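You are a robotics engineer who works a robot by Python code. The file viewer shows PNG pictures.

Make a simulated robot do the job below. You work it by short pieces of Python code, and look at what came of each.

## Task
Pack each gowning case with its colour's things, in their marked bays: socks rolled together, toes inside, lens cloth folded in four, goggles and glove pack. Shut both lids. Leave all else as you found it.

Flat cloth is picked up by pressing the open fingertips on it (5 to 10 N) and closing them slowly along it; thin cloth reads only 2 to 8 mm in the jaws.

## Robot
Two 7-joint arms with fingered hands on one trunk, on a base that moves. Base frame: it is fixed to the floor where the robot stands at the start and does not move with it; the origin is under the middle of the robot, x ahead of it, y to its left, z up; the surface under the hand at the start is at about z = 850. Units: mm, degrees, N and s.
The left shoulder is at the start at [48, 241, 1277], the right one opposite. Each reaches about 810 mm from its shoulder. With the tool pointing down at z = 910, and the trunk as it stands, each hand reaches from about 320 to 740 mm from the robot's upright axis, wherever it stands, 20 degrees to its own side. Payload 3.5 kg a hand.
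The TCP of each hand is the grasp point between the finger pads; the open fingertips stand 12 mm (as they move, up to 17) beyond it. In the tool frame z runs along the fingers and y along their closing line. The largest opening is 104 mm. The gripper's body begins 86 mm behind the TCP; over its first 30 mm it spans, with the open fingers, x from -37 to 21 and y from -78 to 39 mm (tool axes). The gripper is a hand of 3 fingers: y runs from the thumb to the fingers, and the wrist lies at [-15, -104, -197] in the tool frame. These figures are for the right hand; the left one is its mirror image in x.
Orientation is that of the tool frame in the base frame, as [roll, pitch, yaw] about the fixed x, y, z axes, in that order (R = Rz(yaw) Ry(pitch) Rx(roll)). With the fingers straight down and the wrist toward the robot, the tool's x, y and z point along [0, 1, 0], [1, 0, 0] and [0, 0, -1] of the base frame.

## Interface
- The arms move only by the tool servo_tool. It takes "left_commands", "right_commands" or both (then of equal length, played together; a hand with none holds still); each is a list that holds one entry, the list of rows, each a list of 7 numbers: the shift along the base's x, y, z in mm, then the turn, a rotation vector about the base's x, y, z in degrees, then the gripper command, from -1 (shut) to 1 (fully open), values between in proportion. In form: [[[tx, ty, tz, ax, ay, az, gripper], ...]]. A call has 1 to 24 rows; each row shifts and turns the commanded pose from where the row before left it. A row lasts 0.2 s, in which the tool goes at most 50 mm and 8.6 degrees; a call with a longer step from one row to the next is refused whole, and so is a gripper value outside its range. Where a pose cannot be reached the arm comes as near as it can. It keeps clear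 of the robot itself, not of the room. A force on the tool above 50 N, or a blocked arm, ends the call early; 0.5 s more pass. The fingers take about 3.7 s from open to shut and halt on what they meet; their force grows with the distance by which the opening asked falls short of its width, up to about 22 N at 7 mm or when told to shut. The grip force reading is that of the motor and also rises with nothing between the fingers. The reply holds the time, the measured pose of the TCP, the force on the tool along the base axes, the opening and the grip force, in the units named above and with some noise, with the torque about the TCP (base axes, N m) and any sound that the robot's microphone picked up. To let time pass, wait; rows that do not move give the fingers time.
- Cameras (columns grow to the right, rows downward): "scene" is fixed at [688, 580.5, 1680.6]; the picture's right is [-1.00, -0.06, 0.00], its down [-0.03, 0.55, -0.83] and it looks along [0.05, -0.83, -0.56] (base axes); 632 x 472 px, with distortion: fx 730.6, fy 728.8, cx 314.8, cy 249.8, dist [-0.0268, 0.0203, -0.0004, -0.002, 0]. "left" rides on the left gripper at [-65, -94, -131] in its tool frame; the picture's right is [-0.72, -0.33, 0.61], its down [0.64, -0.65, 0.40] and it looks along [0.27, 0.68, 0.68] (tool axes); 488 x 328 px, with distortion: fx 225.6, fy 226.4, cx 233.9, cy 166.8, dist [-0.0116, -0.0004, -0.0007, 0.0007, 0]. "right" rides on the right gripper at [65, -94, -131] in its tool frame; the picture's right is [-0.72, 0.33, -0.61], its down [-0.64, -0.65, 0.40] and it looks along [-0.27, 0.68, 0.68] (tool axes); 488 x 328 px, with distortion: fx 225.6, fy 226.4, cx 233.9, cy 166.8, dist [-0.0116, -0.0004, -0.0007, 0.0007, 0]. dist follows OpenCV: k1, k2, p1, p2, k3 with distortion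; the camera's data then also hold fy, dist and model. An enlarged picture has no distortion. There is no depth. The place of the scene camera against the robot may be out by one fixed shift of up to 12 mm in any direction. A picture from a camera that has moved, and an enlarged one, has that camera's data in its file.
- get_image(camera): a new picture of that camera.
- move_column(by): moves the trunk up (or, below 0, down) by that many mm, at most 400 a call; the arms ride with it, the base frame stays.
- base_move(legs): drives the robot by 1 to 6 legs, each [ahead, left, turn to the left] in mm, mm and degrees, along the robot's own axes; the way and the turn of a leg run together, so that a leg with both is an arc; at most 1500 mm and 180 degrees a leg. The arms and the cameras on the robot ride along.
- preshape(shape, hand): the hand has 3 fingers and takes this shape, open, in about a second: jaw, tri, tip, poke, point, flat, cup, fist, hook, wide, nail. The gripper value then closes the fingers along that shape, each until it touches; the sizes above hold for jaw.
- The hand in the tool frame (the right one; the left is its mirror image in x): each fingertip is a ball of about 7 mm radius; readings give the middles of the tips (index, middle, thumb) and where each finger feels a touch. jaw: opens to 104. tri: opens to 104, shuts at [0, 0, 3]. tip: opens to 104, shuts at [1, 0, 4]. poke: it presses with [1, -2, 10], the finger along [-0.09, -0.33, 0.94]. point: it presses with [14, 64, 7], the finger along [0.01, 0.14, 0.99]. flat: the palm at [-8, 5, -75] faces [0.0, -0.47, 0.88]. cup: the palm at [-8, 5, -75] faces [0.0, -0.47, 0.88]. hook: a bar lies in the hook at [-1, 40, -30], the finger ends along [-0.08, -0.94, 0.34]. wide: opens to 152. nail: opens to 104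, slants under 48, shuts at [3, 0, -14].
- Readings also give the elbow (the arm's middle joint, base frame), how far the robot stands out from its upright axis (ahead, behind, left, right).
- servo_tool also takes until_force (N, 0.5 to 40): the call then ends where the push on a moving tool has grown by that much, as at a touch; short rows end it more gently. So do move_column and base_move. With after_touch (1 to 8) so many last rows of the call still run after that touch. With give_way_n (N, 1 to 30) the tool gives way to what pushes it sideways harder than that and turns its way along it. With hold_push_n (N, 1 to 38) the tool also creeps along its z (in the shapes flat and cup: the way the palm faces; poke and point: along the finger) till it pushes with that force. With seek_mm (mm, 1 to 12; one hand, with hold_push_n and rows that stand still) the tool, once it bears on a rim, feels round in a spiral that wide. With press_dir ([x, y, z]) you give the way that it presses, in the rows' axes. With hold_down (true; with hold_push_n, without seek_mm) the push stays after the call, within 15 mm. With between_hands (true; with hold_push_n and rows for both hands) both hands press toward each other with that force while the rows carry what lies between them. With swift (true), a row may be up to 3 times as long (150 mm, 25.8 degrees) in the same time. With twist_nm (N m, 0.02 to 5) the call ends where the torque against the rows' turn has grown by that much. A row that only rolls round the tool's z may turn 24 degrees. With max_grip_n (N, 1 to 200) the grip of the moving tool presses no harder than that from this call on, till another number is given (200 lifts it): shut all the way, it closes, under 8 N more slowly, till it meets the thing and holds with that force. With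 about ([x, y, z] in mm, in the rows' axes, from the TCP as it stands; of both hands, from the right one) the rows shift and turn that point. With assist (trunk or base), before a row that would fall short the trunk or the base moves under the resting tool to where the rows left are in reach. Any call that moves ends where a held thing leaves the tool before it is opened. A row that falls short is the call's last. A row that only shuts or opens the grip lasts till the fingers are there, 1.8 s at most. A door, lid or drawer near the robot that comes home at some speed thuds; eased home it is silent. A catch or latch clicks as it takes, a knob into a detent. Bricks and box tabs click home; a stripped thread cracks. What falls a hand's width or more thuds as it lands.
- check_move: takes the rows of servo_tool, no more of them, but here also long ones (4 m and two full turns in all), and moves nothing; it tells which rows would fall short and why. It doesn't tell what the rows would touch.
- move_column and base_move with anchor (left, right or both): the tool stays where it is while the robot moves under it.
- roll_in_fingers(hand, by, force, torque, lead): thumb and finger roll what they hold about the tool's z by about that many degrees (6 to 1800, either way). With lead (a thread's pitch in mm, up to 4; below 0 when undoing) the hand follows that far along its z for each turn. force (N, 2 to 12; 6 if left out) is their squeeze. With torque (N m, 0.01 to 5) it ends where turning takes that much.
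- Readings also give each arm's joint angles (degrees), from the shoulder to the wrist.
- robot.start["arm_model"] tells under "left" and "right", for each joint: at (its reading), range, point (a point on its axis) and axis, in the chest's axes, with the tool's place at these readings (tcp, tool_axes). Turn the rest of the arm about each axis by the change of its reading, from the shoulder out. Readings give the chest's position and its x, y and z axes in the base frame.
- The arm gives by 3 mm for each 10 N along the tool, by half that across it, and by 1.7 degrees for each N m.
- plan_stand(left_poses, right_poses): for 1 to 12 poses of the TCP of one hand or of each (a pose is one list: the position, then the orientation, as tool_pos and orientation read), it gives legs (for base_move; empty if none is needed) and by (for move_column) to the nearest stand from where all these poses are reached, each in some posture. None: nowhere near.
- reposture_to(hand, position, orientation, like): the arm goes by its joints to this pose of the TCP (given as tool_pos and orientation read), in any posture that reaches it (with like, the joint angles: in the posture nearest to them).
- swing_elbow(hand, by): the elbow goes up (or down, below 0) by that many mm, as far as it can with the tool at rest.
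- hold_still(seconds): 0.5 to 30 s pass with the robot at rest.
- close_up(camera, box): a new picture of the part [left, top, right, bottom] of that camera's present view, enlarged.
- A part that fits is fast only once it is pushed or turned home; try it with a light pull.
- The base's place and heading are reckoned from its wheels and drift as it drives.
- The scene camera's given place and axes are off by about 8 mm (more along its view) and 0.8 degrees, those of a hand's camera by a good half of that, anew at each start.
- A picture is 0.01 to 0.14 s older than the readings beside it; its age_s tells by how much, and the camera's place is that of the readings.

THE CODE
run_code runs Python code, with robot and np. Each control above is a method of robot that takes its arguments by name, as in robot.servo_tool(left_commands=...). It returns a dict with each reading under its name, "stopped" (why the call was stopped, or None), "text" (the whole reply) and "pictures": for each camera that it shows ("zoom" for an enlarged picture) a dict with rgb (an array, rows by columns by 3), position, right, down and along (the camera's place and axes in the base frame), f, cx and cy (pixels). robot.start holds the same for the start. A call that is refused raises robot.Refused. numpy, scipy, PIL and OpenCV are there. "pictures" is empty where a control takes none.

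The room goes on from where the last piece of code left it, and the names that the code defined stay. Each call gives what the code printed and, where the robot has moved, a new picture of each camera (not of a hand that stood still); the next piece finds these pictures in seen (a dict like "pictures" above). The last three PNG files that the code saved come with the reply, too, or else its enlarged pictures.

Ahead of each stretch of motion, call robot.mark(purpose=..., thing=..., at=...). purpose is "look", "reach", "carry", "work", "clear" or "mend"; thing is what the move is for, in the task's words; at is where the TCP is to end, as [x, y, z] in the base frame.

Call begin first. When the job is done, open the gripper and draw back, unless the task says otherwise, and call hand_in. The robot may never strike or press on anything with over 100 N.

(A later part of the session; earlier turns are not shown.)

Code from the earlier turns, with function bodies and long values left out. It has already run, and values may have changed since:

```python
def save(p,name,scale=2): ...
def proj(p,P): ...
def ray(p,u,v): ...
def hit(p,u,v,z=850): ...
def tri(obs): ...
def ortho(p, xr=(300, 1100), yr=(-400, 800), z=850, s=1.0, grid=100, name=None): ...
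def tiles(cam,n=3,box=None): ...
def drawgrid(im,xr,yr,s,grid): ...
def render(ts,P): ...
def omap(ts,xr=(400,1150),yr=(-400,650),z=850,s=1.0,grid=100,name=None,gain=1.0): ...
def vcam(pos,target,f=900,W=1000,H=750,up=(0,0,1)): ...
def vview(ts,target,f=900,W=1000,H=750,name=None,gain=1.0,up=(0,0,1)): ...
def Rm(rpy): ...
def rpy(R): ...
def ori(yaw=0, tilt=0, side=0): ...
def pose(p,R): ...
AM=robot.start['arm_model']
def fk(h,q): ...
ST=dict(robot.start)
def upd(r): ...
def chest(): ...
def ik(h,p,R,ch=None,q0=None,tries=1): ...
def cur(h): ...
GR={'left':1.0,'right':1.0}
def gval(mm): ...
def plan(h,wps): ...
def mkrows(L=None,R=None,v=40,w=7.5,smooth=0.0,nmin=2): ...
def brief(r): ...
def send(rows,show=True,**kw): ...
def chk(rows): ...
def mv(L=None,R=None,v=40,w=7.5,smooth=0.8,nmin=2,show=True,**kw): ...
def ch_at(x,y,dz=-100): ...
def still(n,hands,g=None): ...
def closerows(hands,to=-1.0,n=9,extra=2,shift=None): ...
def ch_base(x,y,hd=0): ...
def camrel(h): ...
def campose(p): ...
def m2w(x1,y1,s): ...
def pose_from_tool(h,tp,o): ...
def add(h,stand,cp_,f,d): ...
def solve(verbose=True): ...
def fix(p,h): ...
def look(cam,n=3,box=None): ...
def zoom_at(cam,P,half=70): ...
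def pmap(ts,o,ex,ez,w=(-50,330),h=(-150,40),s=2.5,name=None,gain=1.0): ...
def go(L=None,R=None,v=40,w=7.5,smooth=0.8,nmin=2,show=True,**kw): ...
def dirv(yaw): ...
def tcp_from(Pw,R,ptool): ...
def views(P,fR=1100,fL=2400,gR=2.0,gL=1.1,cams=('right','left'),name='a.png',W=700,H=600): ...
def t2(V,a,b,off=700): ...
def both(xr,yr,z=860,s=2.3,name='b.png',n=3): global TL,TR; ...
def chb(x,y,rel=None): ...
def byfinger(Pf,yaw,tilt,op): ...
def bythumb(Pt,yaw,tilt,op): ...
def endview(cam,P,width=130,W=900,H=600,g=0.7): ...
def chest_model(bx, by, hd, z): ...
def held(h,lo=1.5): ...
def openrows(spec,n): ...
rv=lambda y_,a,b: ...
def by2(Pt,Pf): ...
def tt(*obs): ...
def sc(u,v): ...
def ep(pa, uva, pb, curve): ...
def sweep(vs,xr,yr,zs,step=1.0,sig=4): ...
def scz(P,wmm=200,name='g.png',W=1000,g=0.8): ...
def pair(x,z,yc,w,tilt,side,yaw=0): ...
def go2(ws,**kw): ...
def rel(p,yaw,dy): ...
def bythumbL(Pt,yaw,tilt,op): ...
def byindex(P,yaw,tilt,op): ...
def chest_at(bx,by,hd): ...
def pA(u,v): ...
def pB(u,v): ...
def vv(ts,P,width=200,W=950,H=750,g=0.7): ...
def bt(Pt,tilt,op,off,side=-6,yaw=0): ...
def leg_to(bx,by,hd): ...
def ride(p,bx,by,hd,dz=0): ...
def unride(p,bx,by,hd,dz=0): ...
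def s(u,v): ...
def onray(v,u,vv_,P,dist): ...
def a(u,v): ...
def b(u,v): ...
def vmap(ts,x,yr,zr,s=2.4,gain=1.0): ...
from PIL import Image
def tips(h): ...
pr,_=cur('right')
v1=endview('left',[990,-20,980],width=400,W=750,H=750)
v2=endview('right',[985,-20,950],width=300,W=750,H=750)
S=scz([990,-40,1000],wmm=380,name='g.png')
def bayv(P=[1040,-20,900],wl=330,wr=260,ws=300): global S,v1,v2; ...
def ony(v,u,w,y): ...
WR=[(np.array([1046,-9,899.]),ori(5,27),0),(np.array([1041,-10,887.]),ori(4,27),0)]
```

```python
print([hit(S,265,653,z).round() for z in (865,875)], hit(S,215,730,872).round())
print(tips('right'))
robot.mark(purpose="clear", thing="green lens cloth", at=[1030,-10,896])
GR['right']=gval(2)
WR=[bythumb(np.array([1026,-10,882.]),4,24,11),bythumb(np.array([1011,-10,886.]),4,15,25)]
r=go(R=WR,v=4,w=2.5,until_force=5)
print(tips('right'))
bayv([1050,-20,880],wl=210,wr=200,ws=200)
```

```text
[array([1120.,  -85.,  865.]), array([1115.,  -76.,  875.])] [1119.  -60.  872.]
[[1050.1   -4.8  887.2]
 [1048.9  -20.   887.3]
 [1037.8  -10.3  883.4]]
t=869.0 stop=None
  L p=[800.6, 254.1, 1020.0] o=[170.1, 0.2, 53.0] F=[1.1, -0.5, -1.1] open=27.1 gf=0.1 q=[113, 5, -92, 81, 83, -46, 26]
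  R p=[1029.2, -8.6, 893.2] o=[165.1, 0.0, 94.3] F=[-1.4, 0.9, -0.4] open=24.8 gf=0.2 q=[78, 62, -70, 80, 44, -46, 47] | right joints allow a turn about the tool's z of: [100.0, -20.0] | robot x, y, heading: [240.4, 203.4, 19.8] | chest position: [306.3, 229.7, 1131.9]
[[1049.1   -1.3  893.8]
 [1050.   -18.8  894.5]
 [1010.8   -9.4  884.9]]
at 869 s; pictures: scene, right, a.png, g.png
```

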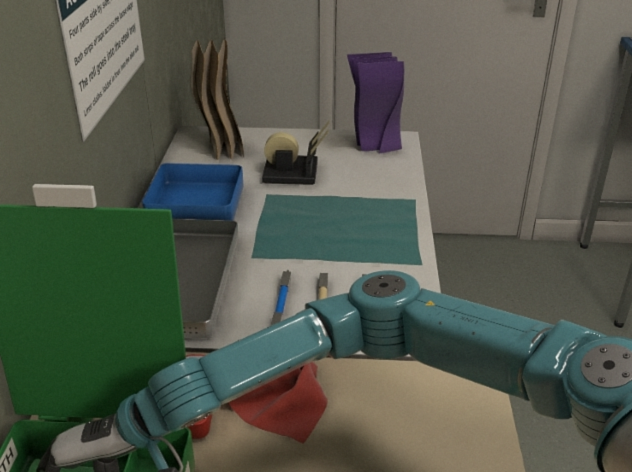

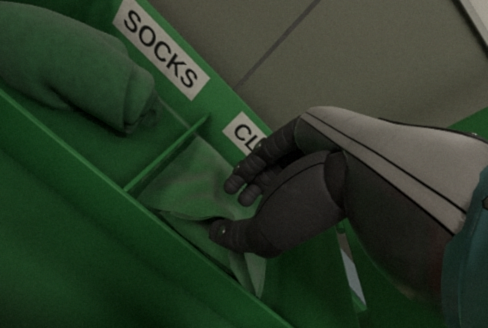

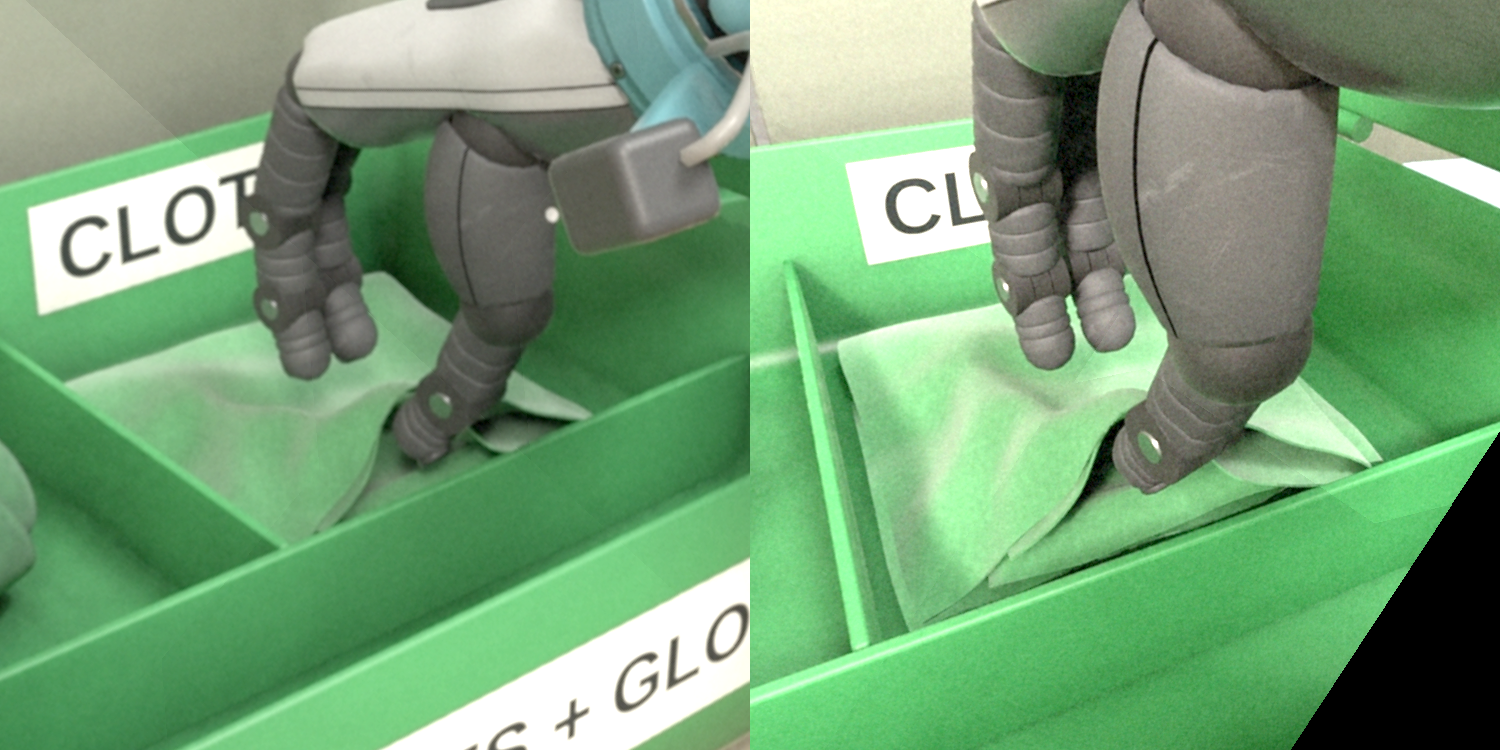

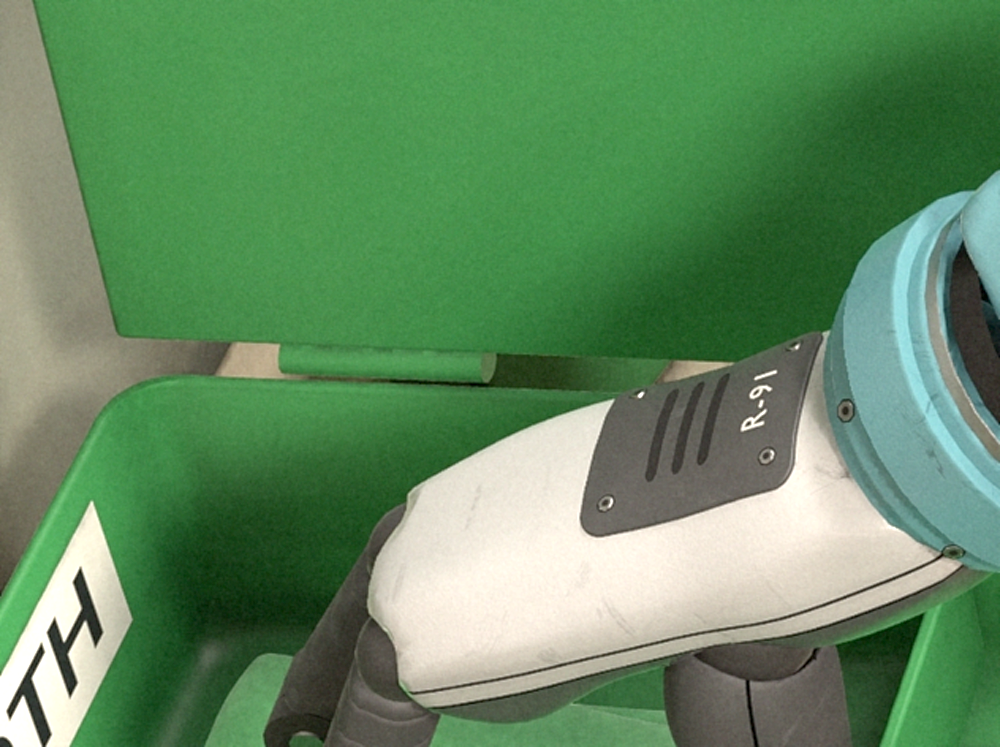

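```python
robot.mark(purpose="clear", thing="green lens cloth", at=[1030,-10,1010])
WR=[bythumb(np.array([1002,-10,890.]),4,9,27),bythumb(np.array([998,-10,906.]),4,5,28),bythumb(np.array([1000,-10,945.]),4,3,30)]
r=go(R=WR,v=6,w=2.5)
bayv([1055,-20,870],wl=210,wr=200,ws=200)
```

```text
t=872.1 stop=None
  L p=[800.4, 254.1, 1020.3] o=[170.1, 0.2, 53.0] F=[0.7, -0.8, -1.1] open=27.1 gf=0.0 q=[112, 5, -92, 81, 83, -46, 26]
  R p=[1022.0, -9.3, 950.1] o=[176.9, 0.4, 94.0] F=[-1.1, 0.6, -0.8] open=29.2 gf=0.1 q=[90, 58, -70, 72, 61, -63, 31] | right joints allow a turn about the tool's z of: [80.0, -50.0] | robot x, y, heading: [240.4, 203.4, 19.8] | chest position: [305.8, 229.5, 1132.7]
at 872 s; pictures: scene, right, a.png, g.png
```

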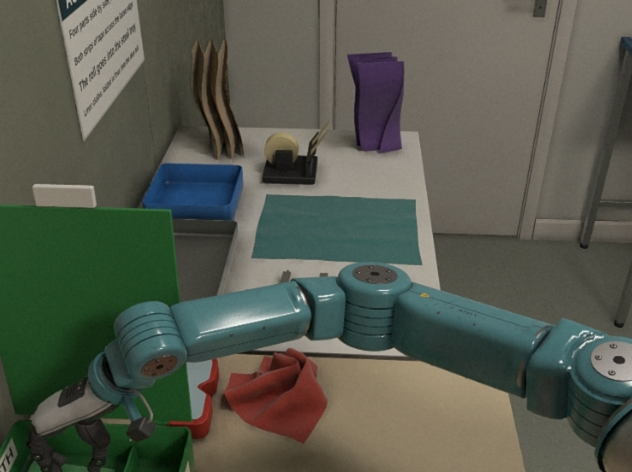

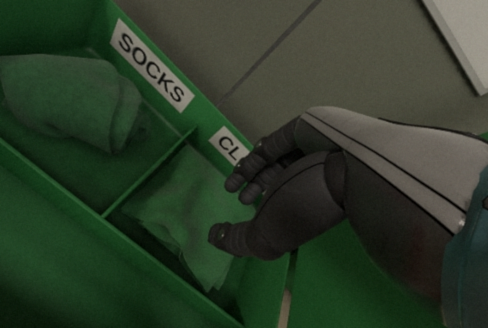

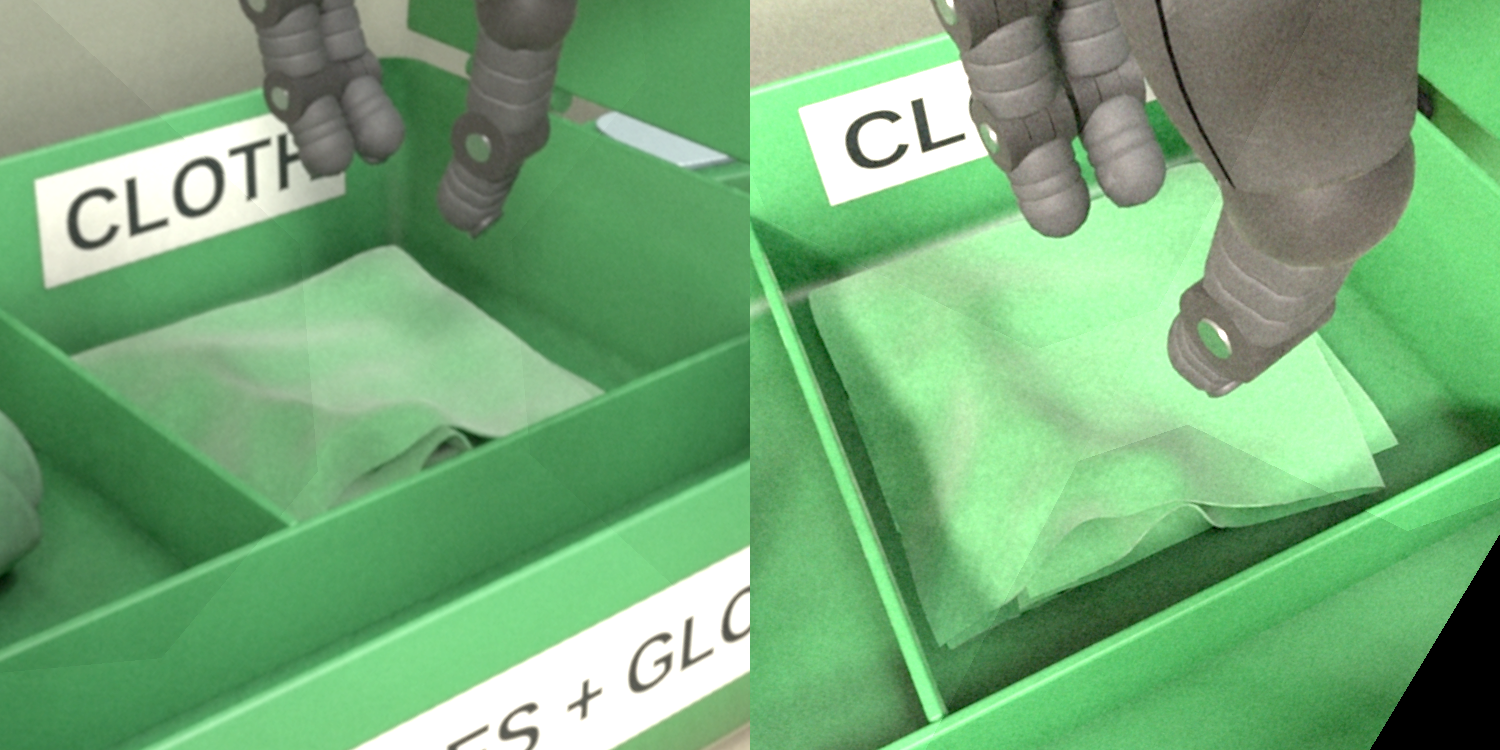

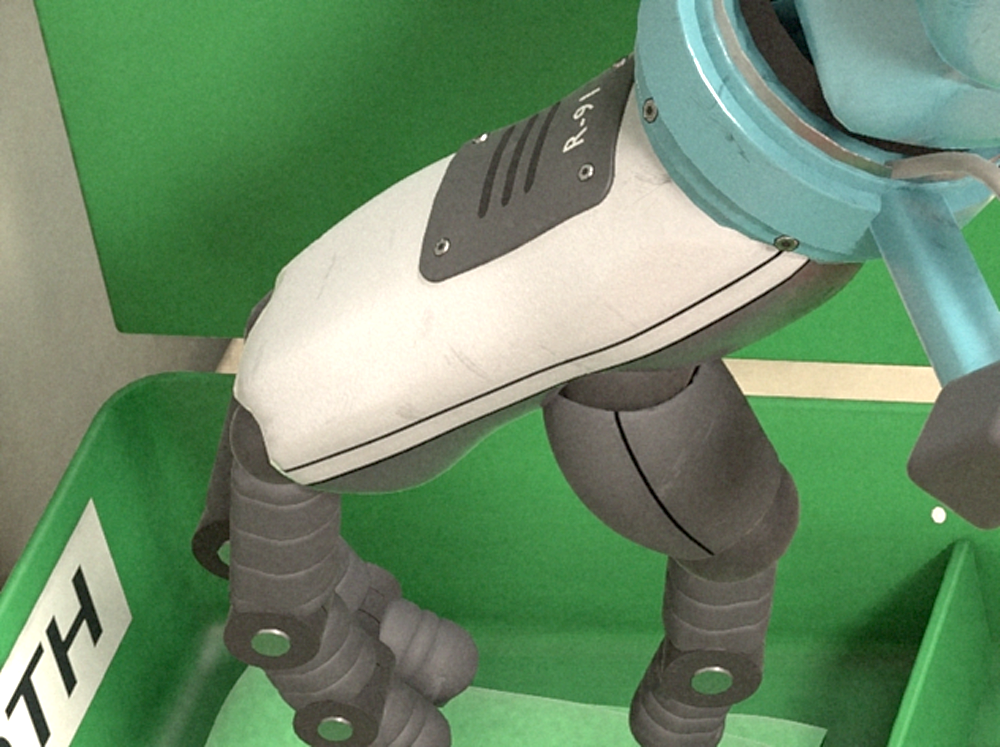

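```python
for nm,uv,z in [('top outer',(190,645),865),('inner a',(262,600),864),('inner b',(270,611),860),('tube top',(633,487),868),('tube bot',(647,444),859),('fold L',(58,292),870),('fold R',(445,165),872)]:
    print(nm,hit(v2,*uv,z).round())
print(ST['stands out'],ST['trunk travel left (down, up)'],ST['chest position'],ST['chest axes'])
print(AM['right']['point'][0],AM['left']['point'][0])
try:
    def pose(p,R): return [float(x) for x in p]+[float(x) for x in R.as_euler('xyz',degrees=True)]
    r=robot.plan_stand(left_poses=[pose([938,125,866],ori(-90,0)),pose([938,125,960],ori(-90,0))],right_poses=[pose([1085,-232,893],ori(-12,10)),pose([938,-15,897],ori(0,10))])
    print(r['text'])
except Exception as e: print(e)
TL=look('left',3)
Image.fromarray(omap(TL,xr=(430,1160),yr=(-350,560),z=872,s=1.2,grid=50)).save('b.png')
```

```text
top outer [1009.   50.  865.]
inner a [1012.   31.  864.]
inner b [1010.   30.  860.]
tube top [997. -62. 868.]
tube bot [1010.  -78.  859.]
fold L [1122.   48.  870.]
fold R [1119.  -76.  872.]
[720.0, 240.0, 300.0, 550.0] [-227.0, 528.0] [305.8, 229.5, 1132.7] [[0.9214, 0.3369, -0.1935], [-0.3434, 0.9392, -0.0001], [0.1817, 0.0665, 0.9811]]
[20.0, -173.5, 0.0] [20.0, 173.5, 0.0]
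legs: None
by: None
at 872 s; pictures: scene, b.png
```

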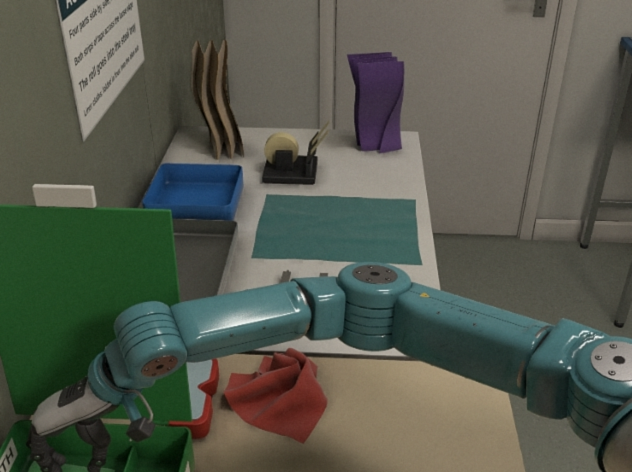

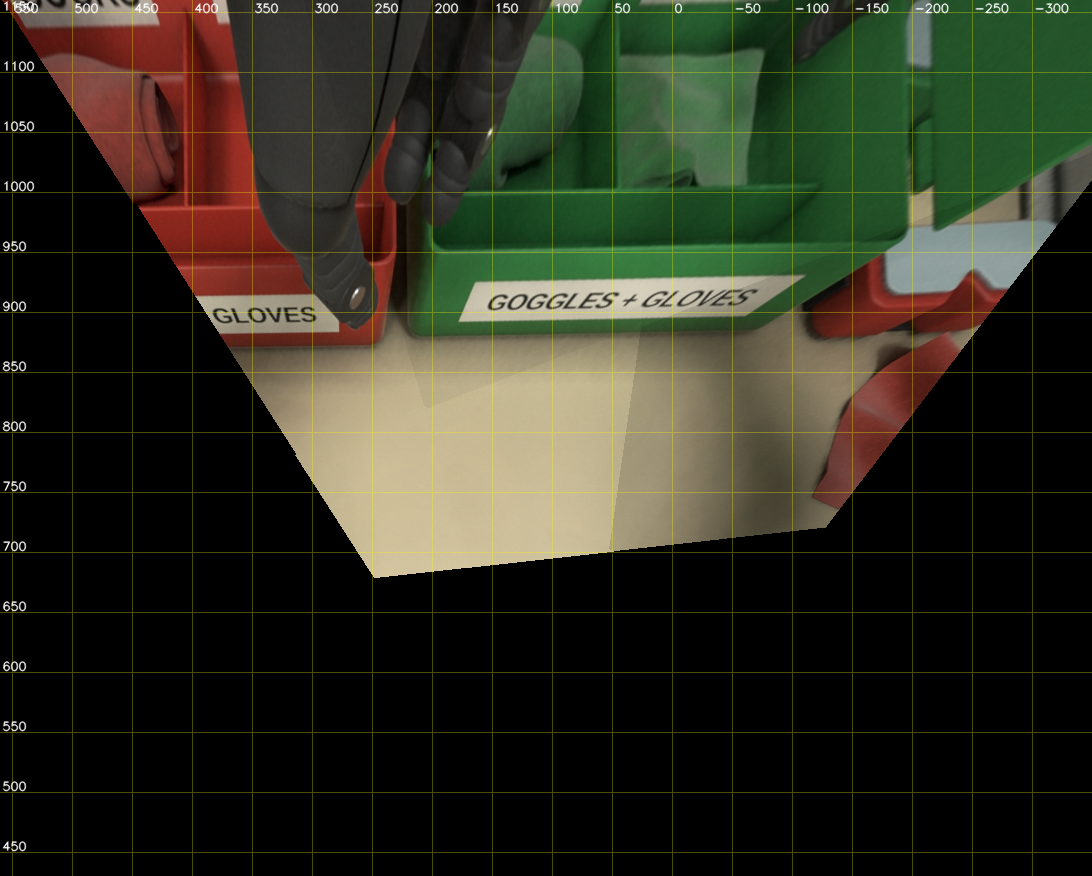

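```python
def test(st,lst):
    ch=chest_at(*st) if st else chest()
    print('stand',st)
    for h,p,R in lst:
        e,q,el=ik(h,p,R,ch=ch,tries=4); print('  ',h,p,round(e,1),q.round(),el.round())
test(None,[('left',[531,445,862],ori(-45,0)),('left',[531,445,960],ori(-45,0)),('right',[531,445,862],ori(135,0)),('right',[938,125,866],ori(90,0)),('right',[938,125,960],ori(90,0))])
for st in [(243,60,-15),(243,60,-8),(243,30,0),(243,30,10),(243,10,18)]:
    test(st,[('left',[938,125,866],ori(-90,0)),('left',[938,125,960],ori(-90,0)),('right',[1085,-232,893],ori(-12,10)),('right',[1085,-232,893],ori(-12,20)),('right',[938,-15,897],ori(0,0))])
```

```text
stand None
   left [531, 445, 862] 1.9 [ 102.   61. -109.  141.   62.  -43.   24.] [ 316.  756. 1122.]
   left [531, 445, 960] 7.4 [115.  62. -98. 141.  89. -52.  16.] [ 309.  755. 1166.]
   right [531, 445, 862] 0.0 [ 79.   5. -79.  96.  86. -68. -30.] [ 671.  110. 1020.]
   right [938, 125, 866] 0.0 [ 79.  39. -53.  50.  97. -80. -67.] [ 689.  -70. 1051.]
   right [938, 125, 960] 0.0 [ 89.  40. -53.  52.  97. -88. -61.] [ 696.  -71. 1094.]
stand (243, 60, -15)
   left [938, 125, 866] 0.0 [ 89.  28. -73.  38. 109. -75. -72.] [ 687.  316. 1078.]
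   left [938, 125, 960] 0.0 [ 98.  29. -73.  41. 110. -82. -65.] [ 691.  321. 1124.]
   right [1085, -232, 893] 80.5 [ 91.  -7. -75.  11.  47. -28.  32.] [ 569. -205. 1086.]
   right [1085, -232, 893] 64.4 [ 91.  -7. -84.  11.  43. -21.  44.] [ 568. -204. 1077.]
   right [938, -15, 897] 5.9 [ 97. -20. -89.  22.  66. -54.  35.] [ 566. -137. 1109.]
stand (243, 60, -8)
   left [938, 125, 866] 8.0 [ 93.   7. -74.  12. 110. -78. -84.] [ 664.  259. 1095.]
   left [938, 125, 960] 6.1 [103.   7. -76.  12. 112. -85. -78.] [ 666.  259. 1143.]
   right [1085, -232, 893] 54.9 [ 93.   0. -80.  11.  56. -31.  29.] [ 600. -203. 1089.]
   right [1085, -232, 893] 37.5 [ 91.   0. -83.  11.  48. -24.  39.] [ 599. -201. 1079.]
   right [938, -15, 897] 0.0 [ 93.  -3. -79.  45.  51. -64.  45.] [ 601. -186. 1091.]
stand (243, 30, 0)
   left [938, 125, 866] 29.0 [ 94.   1. -85.  11. 120. -73. -86.] [ 632.  251. 1096.]
   left [938, 125, 960] 27.1 [103.   1. -80.  11. 116. -81. -81.] [ 634.  252. 1143.]
   right [1085, -232, 893] 26.6 [ 94.   7. -83.  11.  61. -36.  29.] [ 635. -214. 1093.]
   right [1085, -232, 893] 7.7 [ 91.   6. -78.  11.  46. -29.  37.] [ 634. -211. 1083.]
   right [938, -15, 897] 0.0 [ 92.   9. -79.  60.  48. -70.  54.] [ 633. -226. 1084.]
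stand (243, 30, 10)
   left [938, 125, 866] 58.8 [ 94. -10. -81.  11. 115. -67. -86.] [ 588.  258. 1096.]
   left [938, 125, 960] 56.6 [103. -10. -82.  11. 118. -74. -81.] [ 590.  259. 1141.]
   right [1085, -232, 893] 0.0 [ 92.  26. -75.  27.  53. -45.  33.] [ 670. -243. 1089.]
   right [1085, -232, 893] 0.0 [ 86.  35. -74.  48.  33. -44.  54.] [ 652. -291. 1066.]
   right [938, -15, 897] 0.0 [ 89.  28. -77.  78.  46. -76.  61.] [ 665. -253. 1077.]
stand (243, 10, 18)
   left [938, 125, 866] 82.4 [ 93. -17. -80.  11. 113. -63. -88.] [ 553.  249. 1095.]
   left [938, 125, 960] 79.9 [102. -16. -77.  11. 113. -70. -83.] [ 555.  251. 1139.]
   right [1085, -232, 893] 0.0 [ 87.  45. -74.  51.  46. -52.  46.] [ 680. -301. 1081.]
   right [1085, -232, 893] 0.0 [ 81.  50. -71.  63.  29. -49.  61.] [ 665. -326. 1063.]
   right [938, -15, 897] 0.0 [ 87.  39. -75.  87.  45. -79.  67.] [ 690. -270. 1075.]
at 872 s; pictures: none, as the robot has not moved
```

```python
S=scz([805,-235,865],wmm=230,name='g.png',W=1200)
v1=endview('left',[790,-200,860],width=260,W=900,H=700); Image.fromarray(v1['rgb']).save('a.png')
```

```text
at 872 s; pictures: g.png, a.png
```

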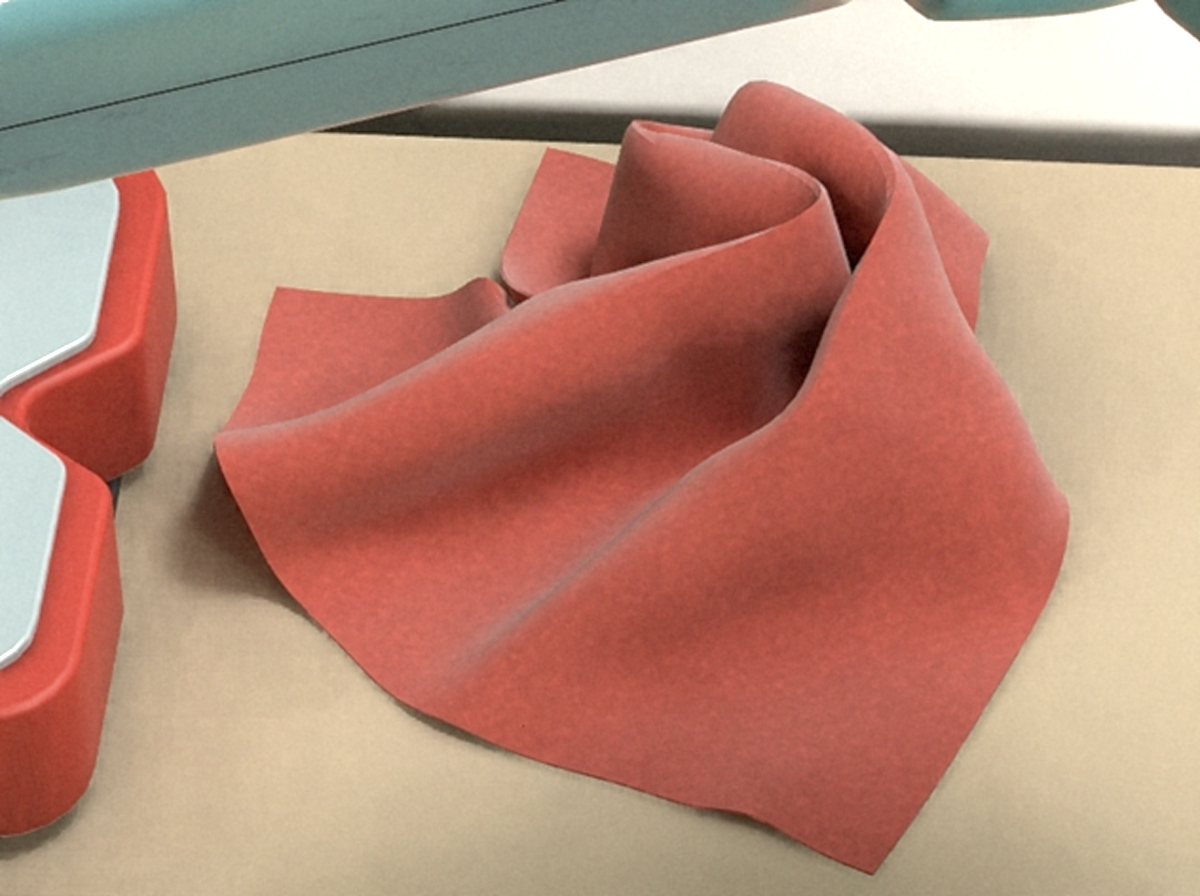

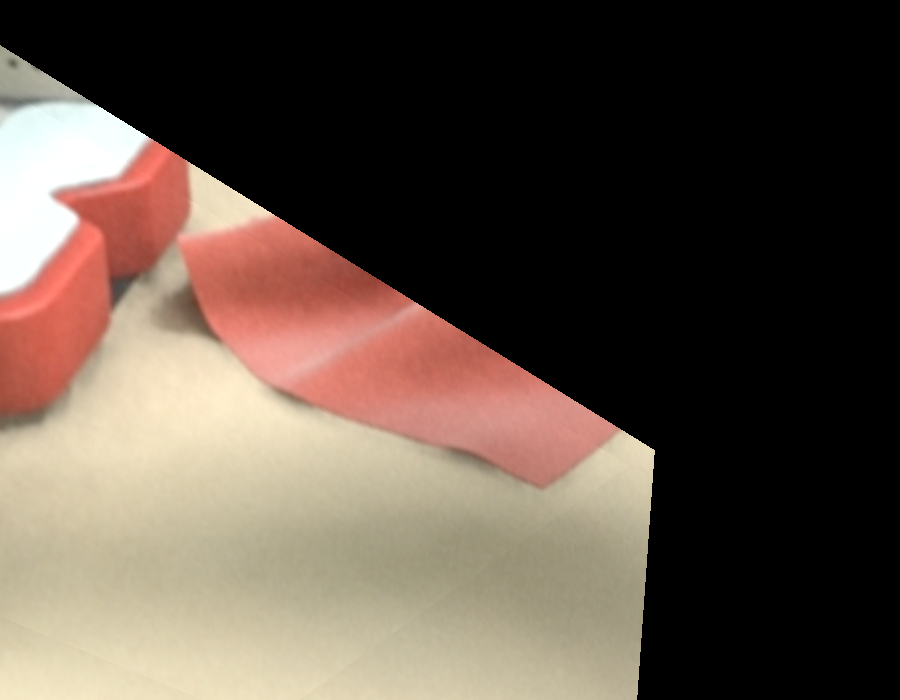

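```python
Wst=(72,-119,0); dh=ST['robot x, y, heading'][2]-Wst[2]
pR=unride([545,-330,1030],*Wst); pL=unride([640,-90,990],*Wst); print(pR,pL)
robot.mark(purpose="clear", thing="green lens cloth", at=[float(x) for x in pR.round()])
pl,Rl=cur('left')
WR=[(np.array([1000,0,1005.]),ori(8,3),28),(np.array([880,60,1030.]),ori(35,8),24),(pR,ori(40+dh,12),20)]
WL=[(pl*0.8+pL*0.2,ori(-30,8),30),(pl*0.35+pL*0.65,ori(-12,4),32),(pL,ori(-22+dh,0),34)]
r=go(L=WL,R=WR,v=35,w=6)
robot.mark(purpose="reach", thing="red lens cloth", at=[640,-90,990])
r=upd(robot.base_move(legs=[leg_to(*Wst)])); brief(r)
both((680,900),(-340,-100),z=851,s=2.6)
S=scz([770,-180,855],wmm=200,name='g.png',W=1000)
```

```text
[ 756.9  165.1 1030. ] [765.  423.1 990. ]
t=875.1 stop=None
  L p=[764.4, 422.8, 989.6] o=[180.0, 0.1, 87.8] F=[1.1, -1.6, -0.2] open=33.8 gf=0.1 q=[118, 23, -100, 98, 73, -62, 59]
  R p=[756.1, 165.4, 1029.5] o=[168.1, -0.1, 149.7] F=[-1.3, 0.5, -0.6] open=20.6 gf=0.1 q=[91, 74, -62, 129, 85, -58, 18] | left joints allow a turn about the tool's z of: [110.0, -120.0] | right joints allow a turn about the tool's z of: [140.0, -190.0] | robot x, y, heading: [240.4, 203.4, 19.8] | chest position: [305.9, 229.4, 1132.5]
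t=877.8 stop=None
  L p=[640.3, -95.6, 989.6] o=[-180.0, 0.0, 67.8] F=[1.3, -0.8, -0.5] open=33.8 gf=0.0 q=[118, 23, -100, 98, 73, -62, 59]
  R p=[544.8, -335.5, 1029.6] o=[168.1, -0.2, 129.7] F=[-1.2, 1.3, -0.6] open=20.8 gf=0.1 q=[91, 74, -62, 129, 85, -58, 18] | robot x, y, heading: [70.7, -123.3, 0.2] | chest position: [143.2, -120.8, 1132.5]
at 878 s; pictures: scene, right, left, b.png, g.png
```

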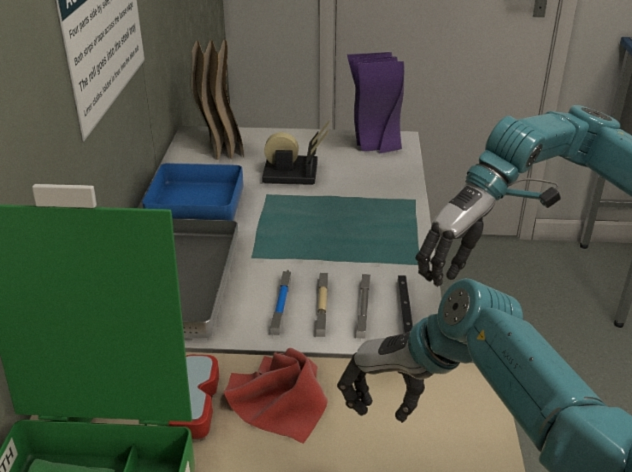

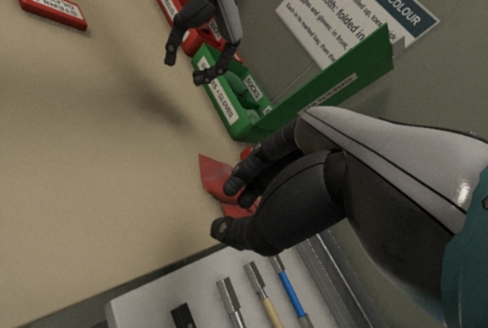

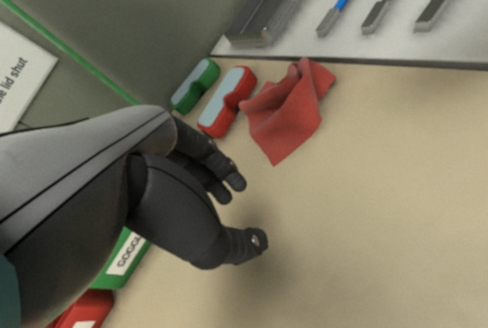

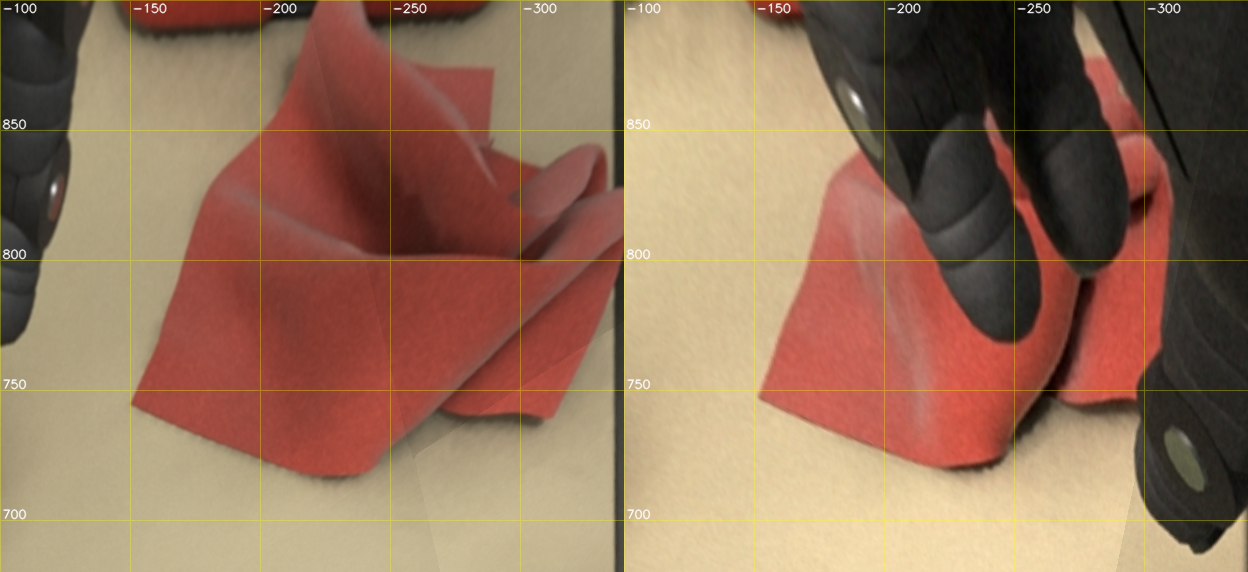

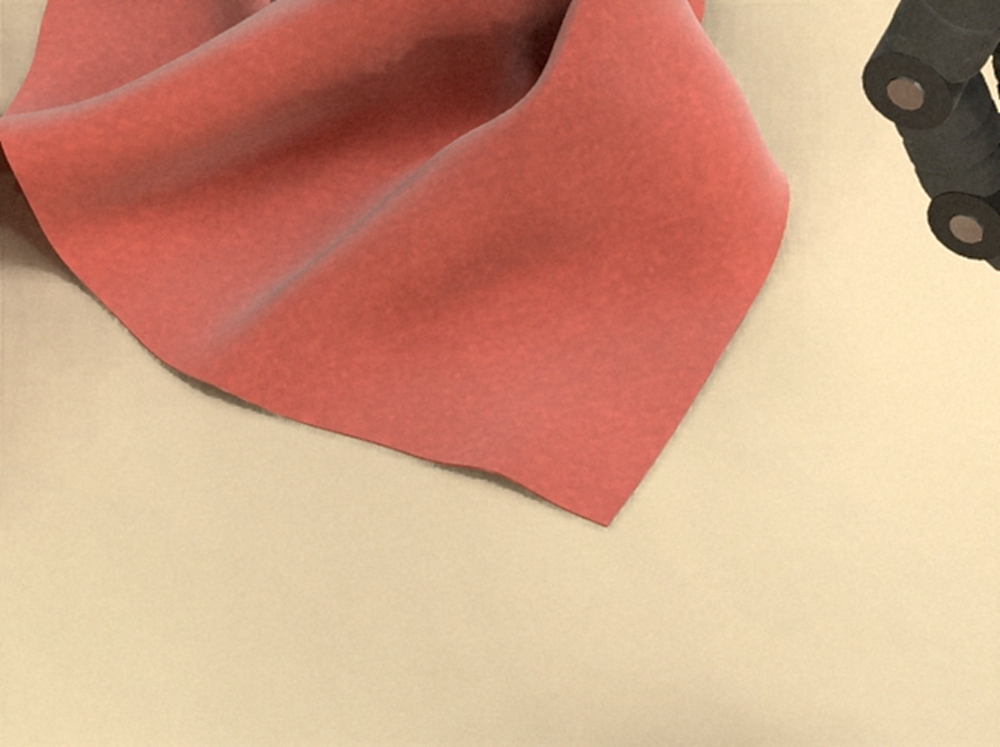

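```python
A=np.array([746,-151.]); dA=dirv(-22)[:2]; nA=dirv(-112)[:2]
Pt=A+17*nA-4*dA
w=bythumb(np.r_[Pt,862],-22,-2,30); print(w[0])
robot.mark(purpose="reach", thing="red lens cloth", at=[float(x) for x in w[0].round()])
WL=[(w[0]+[-25,15,55],w[1],30),(w[0]+[-1,1,12],w[1],30),w]
r=go(L=WL,v=25,w=5)
print(tips('left'))
vs=views([752,-168,858],W=750,H=600)
```

```text
[ 756.4 -173.5  864.2]
t=880.0 stop=None
  L p=[755.7, -173.5, 863.8] o=[-178.1, 0.1, 67.9] F=[0.5, -1.1, 0.4] open=31.2 gf=0.1 q=[95, -7, -93, 38, 71, -51, 30]
  R p=[544.8, -335.4, 1029.4] o=[168.1, -0.2, 129.7] F=[-1.4, 1.5, 0.4] open=20.8 gf=0.0 q=[91, 74, -62, 129, 85, -58, 18] | left joints allow a turn about the tool's z of: [20.0, -30.0] | robot x, y, heading: [70.5, -123.6, 0.2] | chest position: [143.1, -120.8, 1132.7]
[[ 773.  -187.2  859.1]
 [ 780.6 -171.9  859.1]
 [ 735.1 -165.1  861.7]]
at 880 s; pictures: scene, left, a.png
```

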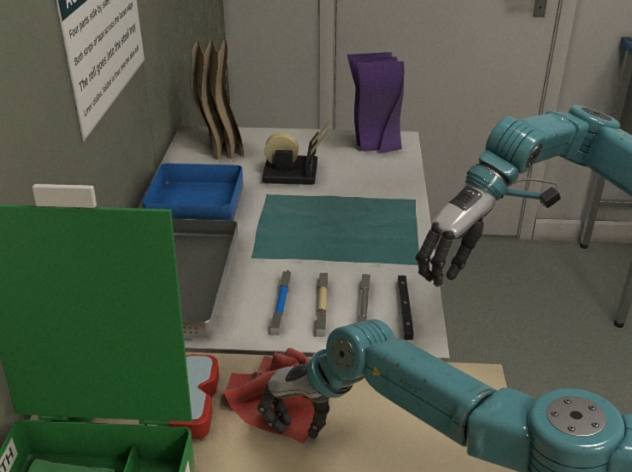

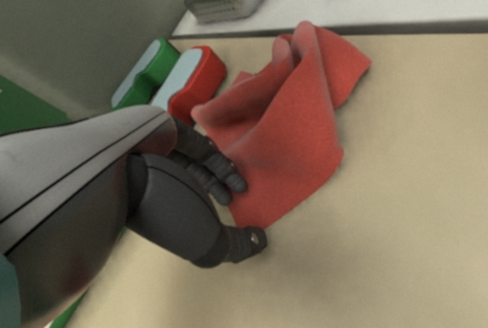

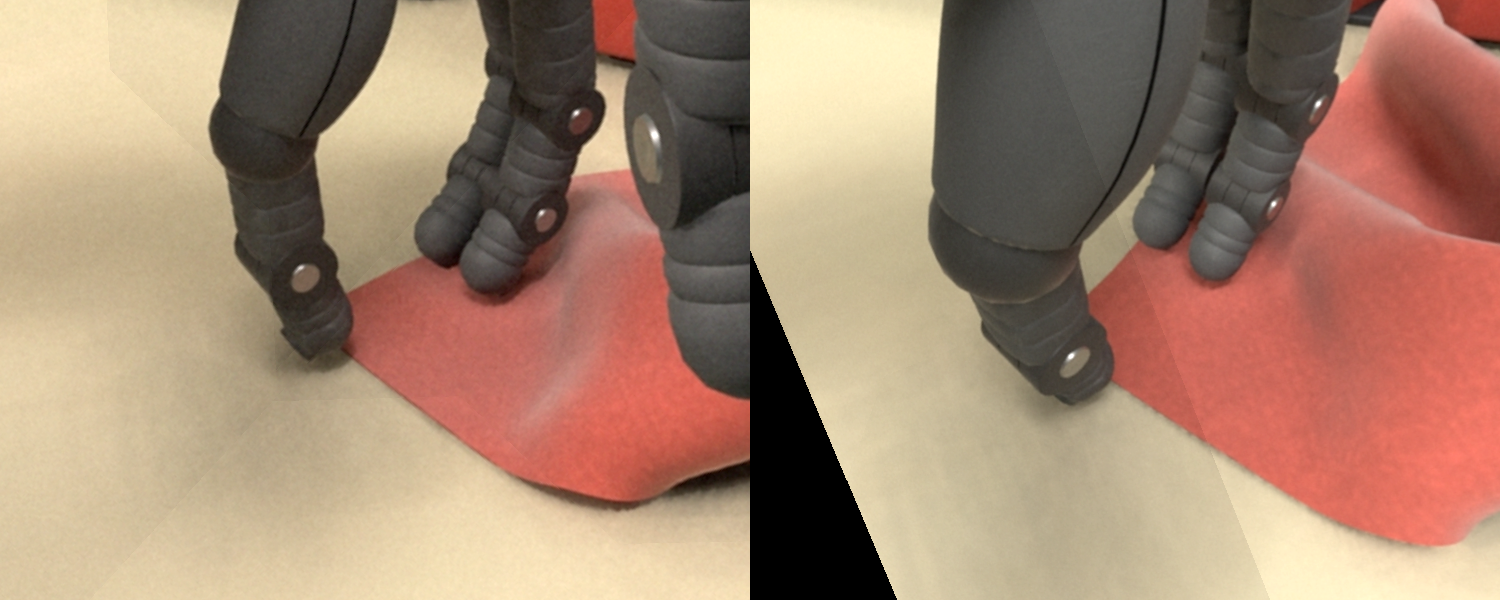

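```python
r=send(still(3,['left']),hold_push_n=6,show=False)
r=send(closerows(['left'],n=9,extra=2),hold_push_n=6,max_grip_n=16)
print(tips('left'))
vs=views([755,-172,862],W=750,H=600)
```

```text
t=884.2 stop=None
  L p=[756.5, -174.4, 861.0] o=[-178.5, 0.2, 67.9] F=[0.8, -1.4, 6.7] open=8.5 gf=16.3 q=[94, -7, -93, 37, 71, -51, 29]
  R p=[544.2, -335.4, 1029.7] o=[168.1, -0.1, 129.7] F=[-1.5, 1.3, -0.2] open=20.8 gf=0.0 q=[91, 74, -62, 129, 85, -58, 18] | left_mean force: [1.16, -1.45, 5.54] | right_mean force: [-1.46, 1.35, -0.04] | left joints allow a turn about the tool's z of: [20.0, -30.0] | robot x, y, heading: [70.5, -123.6, 0.2] | chest position: [142.5, -120.8, 1132.8]
[[ 763.  -182.9  856.8]
 [ 766.2 -166.8  858.6]
 [ 752.9 -174.1  861.3]]
at 884 s; pictures: scene, left, a.png
```

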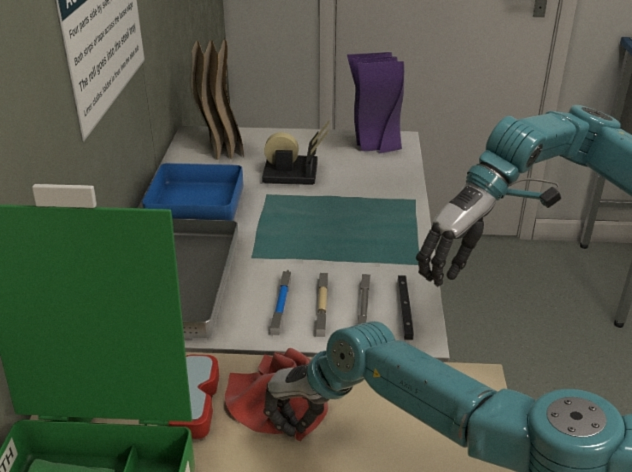

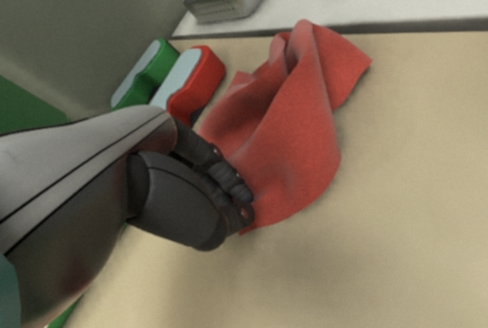

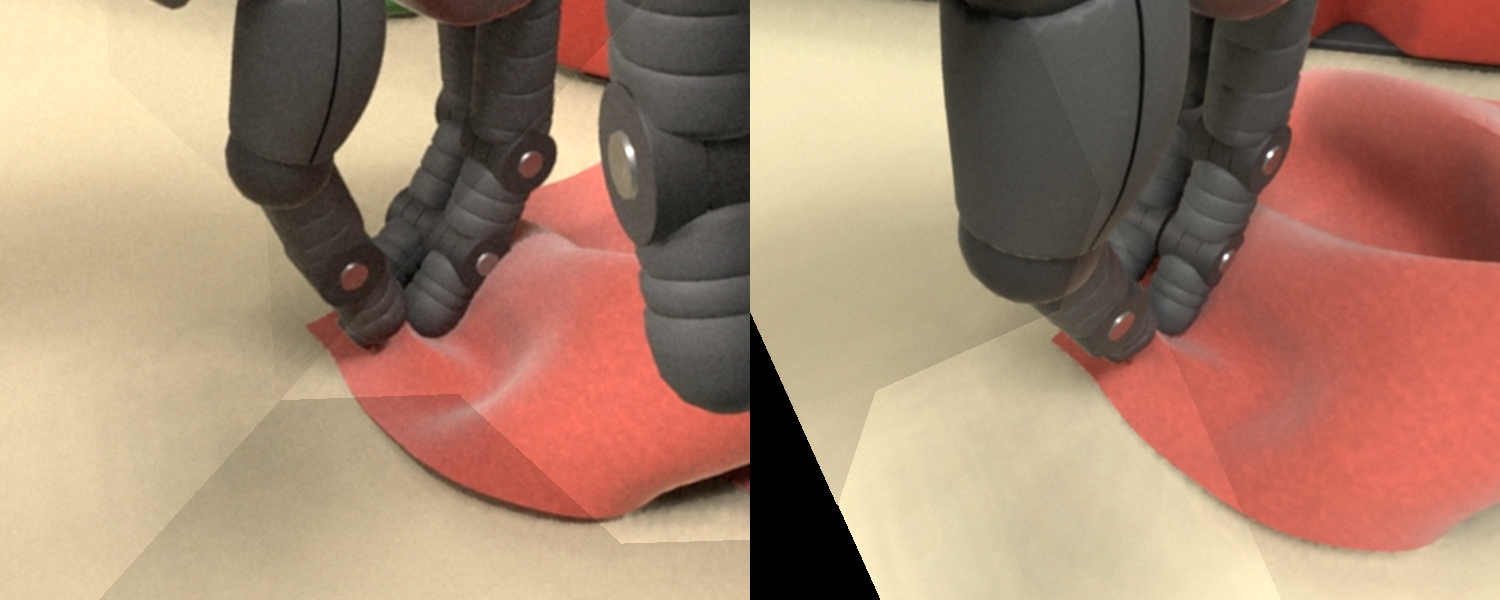

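```python
robot.mark(purpose="carry", thing="red lens cloth", at=[745,-170,905])
p,R=cur('left')
r=go(L=[(p+[0,0,12],R,0),(p+[-10,3,45],R,0)],v=8,w=4)
print(tips('left'))
vs=views(cur('left')[0]+[0,0,-10],W=750,H=600)
```

```text
t=886.1 stop=None
  L p=[746.2, -169.8, 902.4] o=[-178.2, 0.1, 68.0] F=[1.2, -1.3, 0.2] open=5.1 gf=15.7 q=[99, -2, -92, 48, 70, -56, 34]
  R p=[544.8, -335.5, 1029.5] o=[168.1, -0.2, 129.7] F=[-1.6, 1.6, -0.4] open=20.8 gf=0.1 q=[91, 74, -62, 129, 85, -58, 18] | left joints allow a turn about the tool's z of: [30.0, -40.0] | robot x, y, heading: [70.5, -123.6, 0.2] | chest position: [143.2, -120.8, 1132.7]
[[ 752.1 -178.7  899.5]
 [ 755.2 -163.2  900.1]
 [ 743.3 -168.2  901.3]]
at 886 s; pictures: scene, left, a.png
```

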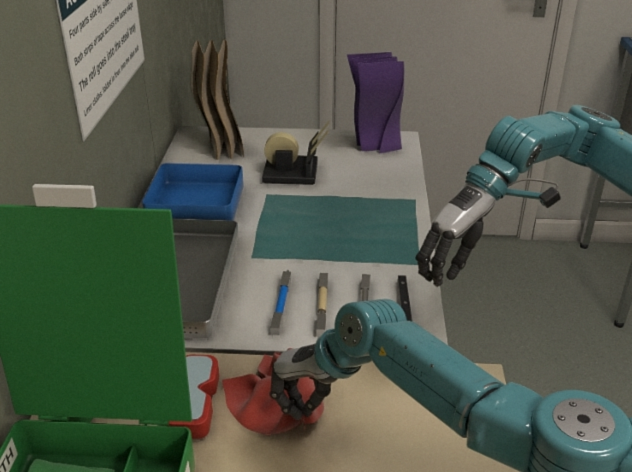

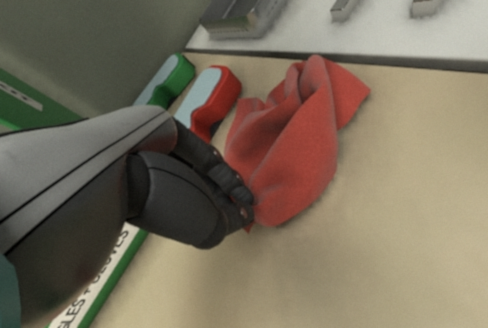

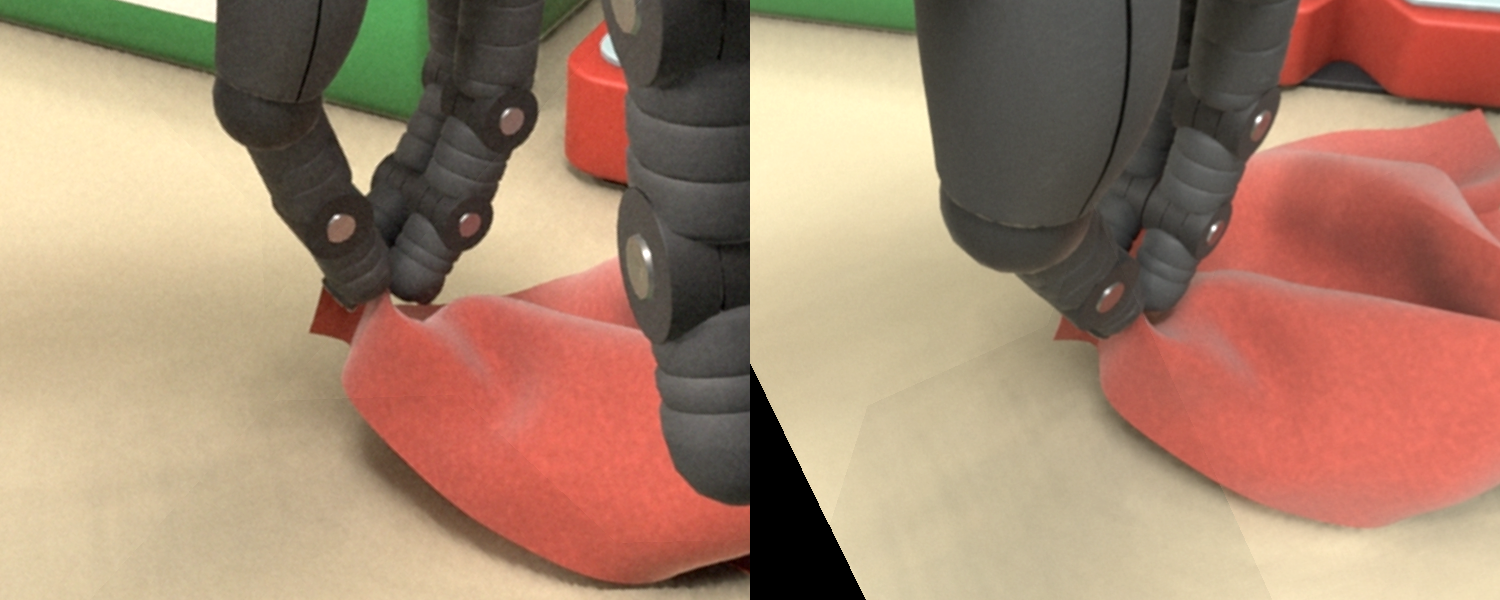

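```python
robot.mark(purpose="carry", thing="red lens cloth", at=[515,-95,1205])
r=upd(robot.move_column(by=72)); held('left',2)
pl,Rl=cur('left'); pr,Rr=cur('right'); print(pl,pr)
WL=[(np.array([680,-160,1070.]),ori(-20,-4,8),0),(np.array([600,-125,1170.]),ori(-16,-8,22),0),(np.array([515,-95,1205.]),ori(-12,-10,35),0)]
WR=[(np.array([515,-325,1080.]),ori(28,8,20),19),(np.array([505,-300,1040.]),ori(12,3,50),18),(np.array([500,-270,1005.]),ori(0,0,72),18)]
r=go(L=WL,R=WR,v=25,w=6); held('left',2)
upd(robot.hold_still(seconds=2.5))
def hangv(P=[515,-110,1050],w=400):
    global v1,v2,S
    v2=endview('right',P,width=w,W=750,H=850)
    v1=endview('left',P,width=w*0.8,W=750,H=850)
    Image.fromarray(np.hstack([v1['rgb'],v2['rgb']])).save('a.png')
    S=scz(P,wmm=w,name='g.png')
hangv()
```

```text
Traceback (most recent call last):
  File "code317", line 3, in <module>
    r=upd(robot.move_column(by=72)); held('left',2)
                                     ~~~~^^^^^^^^^^
  File "code76", line 3, in held
    if ST[h+'_opening']<lo: raise Exception(h+' hand is empty')
                            ^^^^^^^^^^^^^^^^^^^^^^^^^^^^^^^^^^^
Exception: left hand is empty
at 888 s; pictures: scene, right, left
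```

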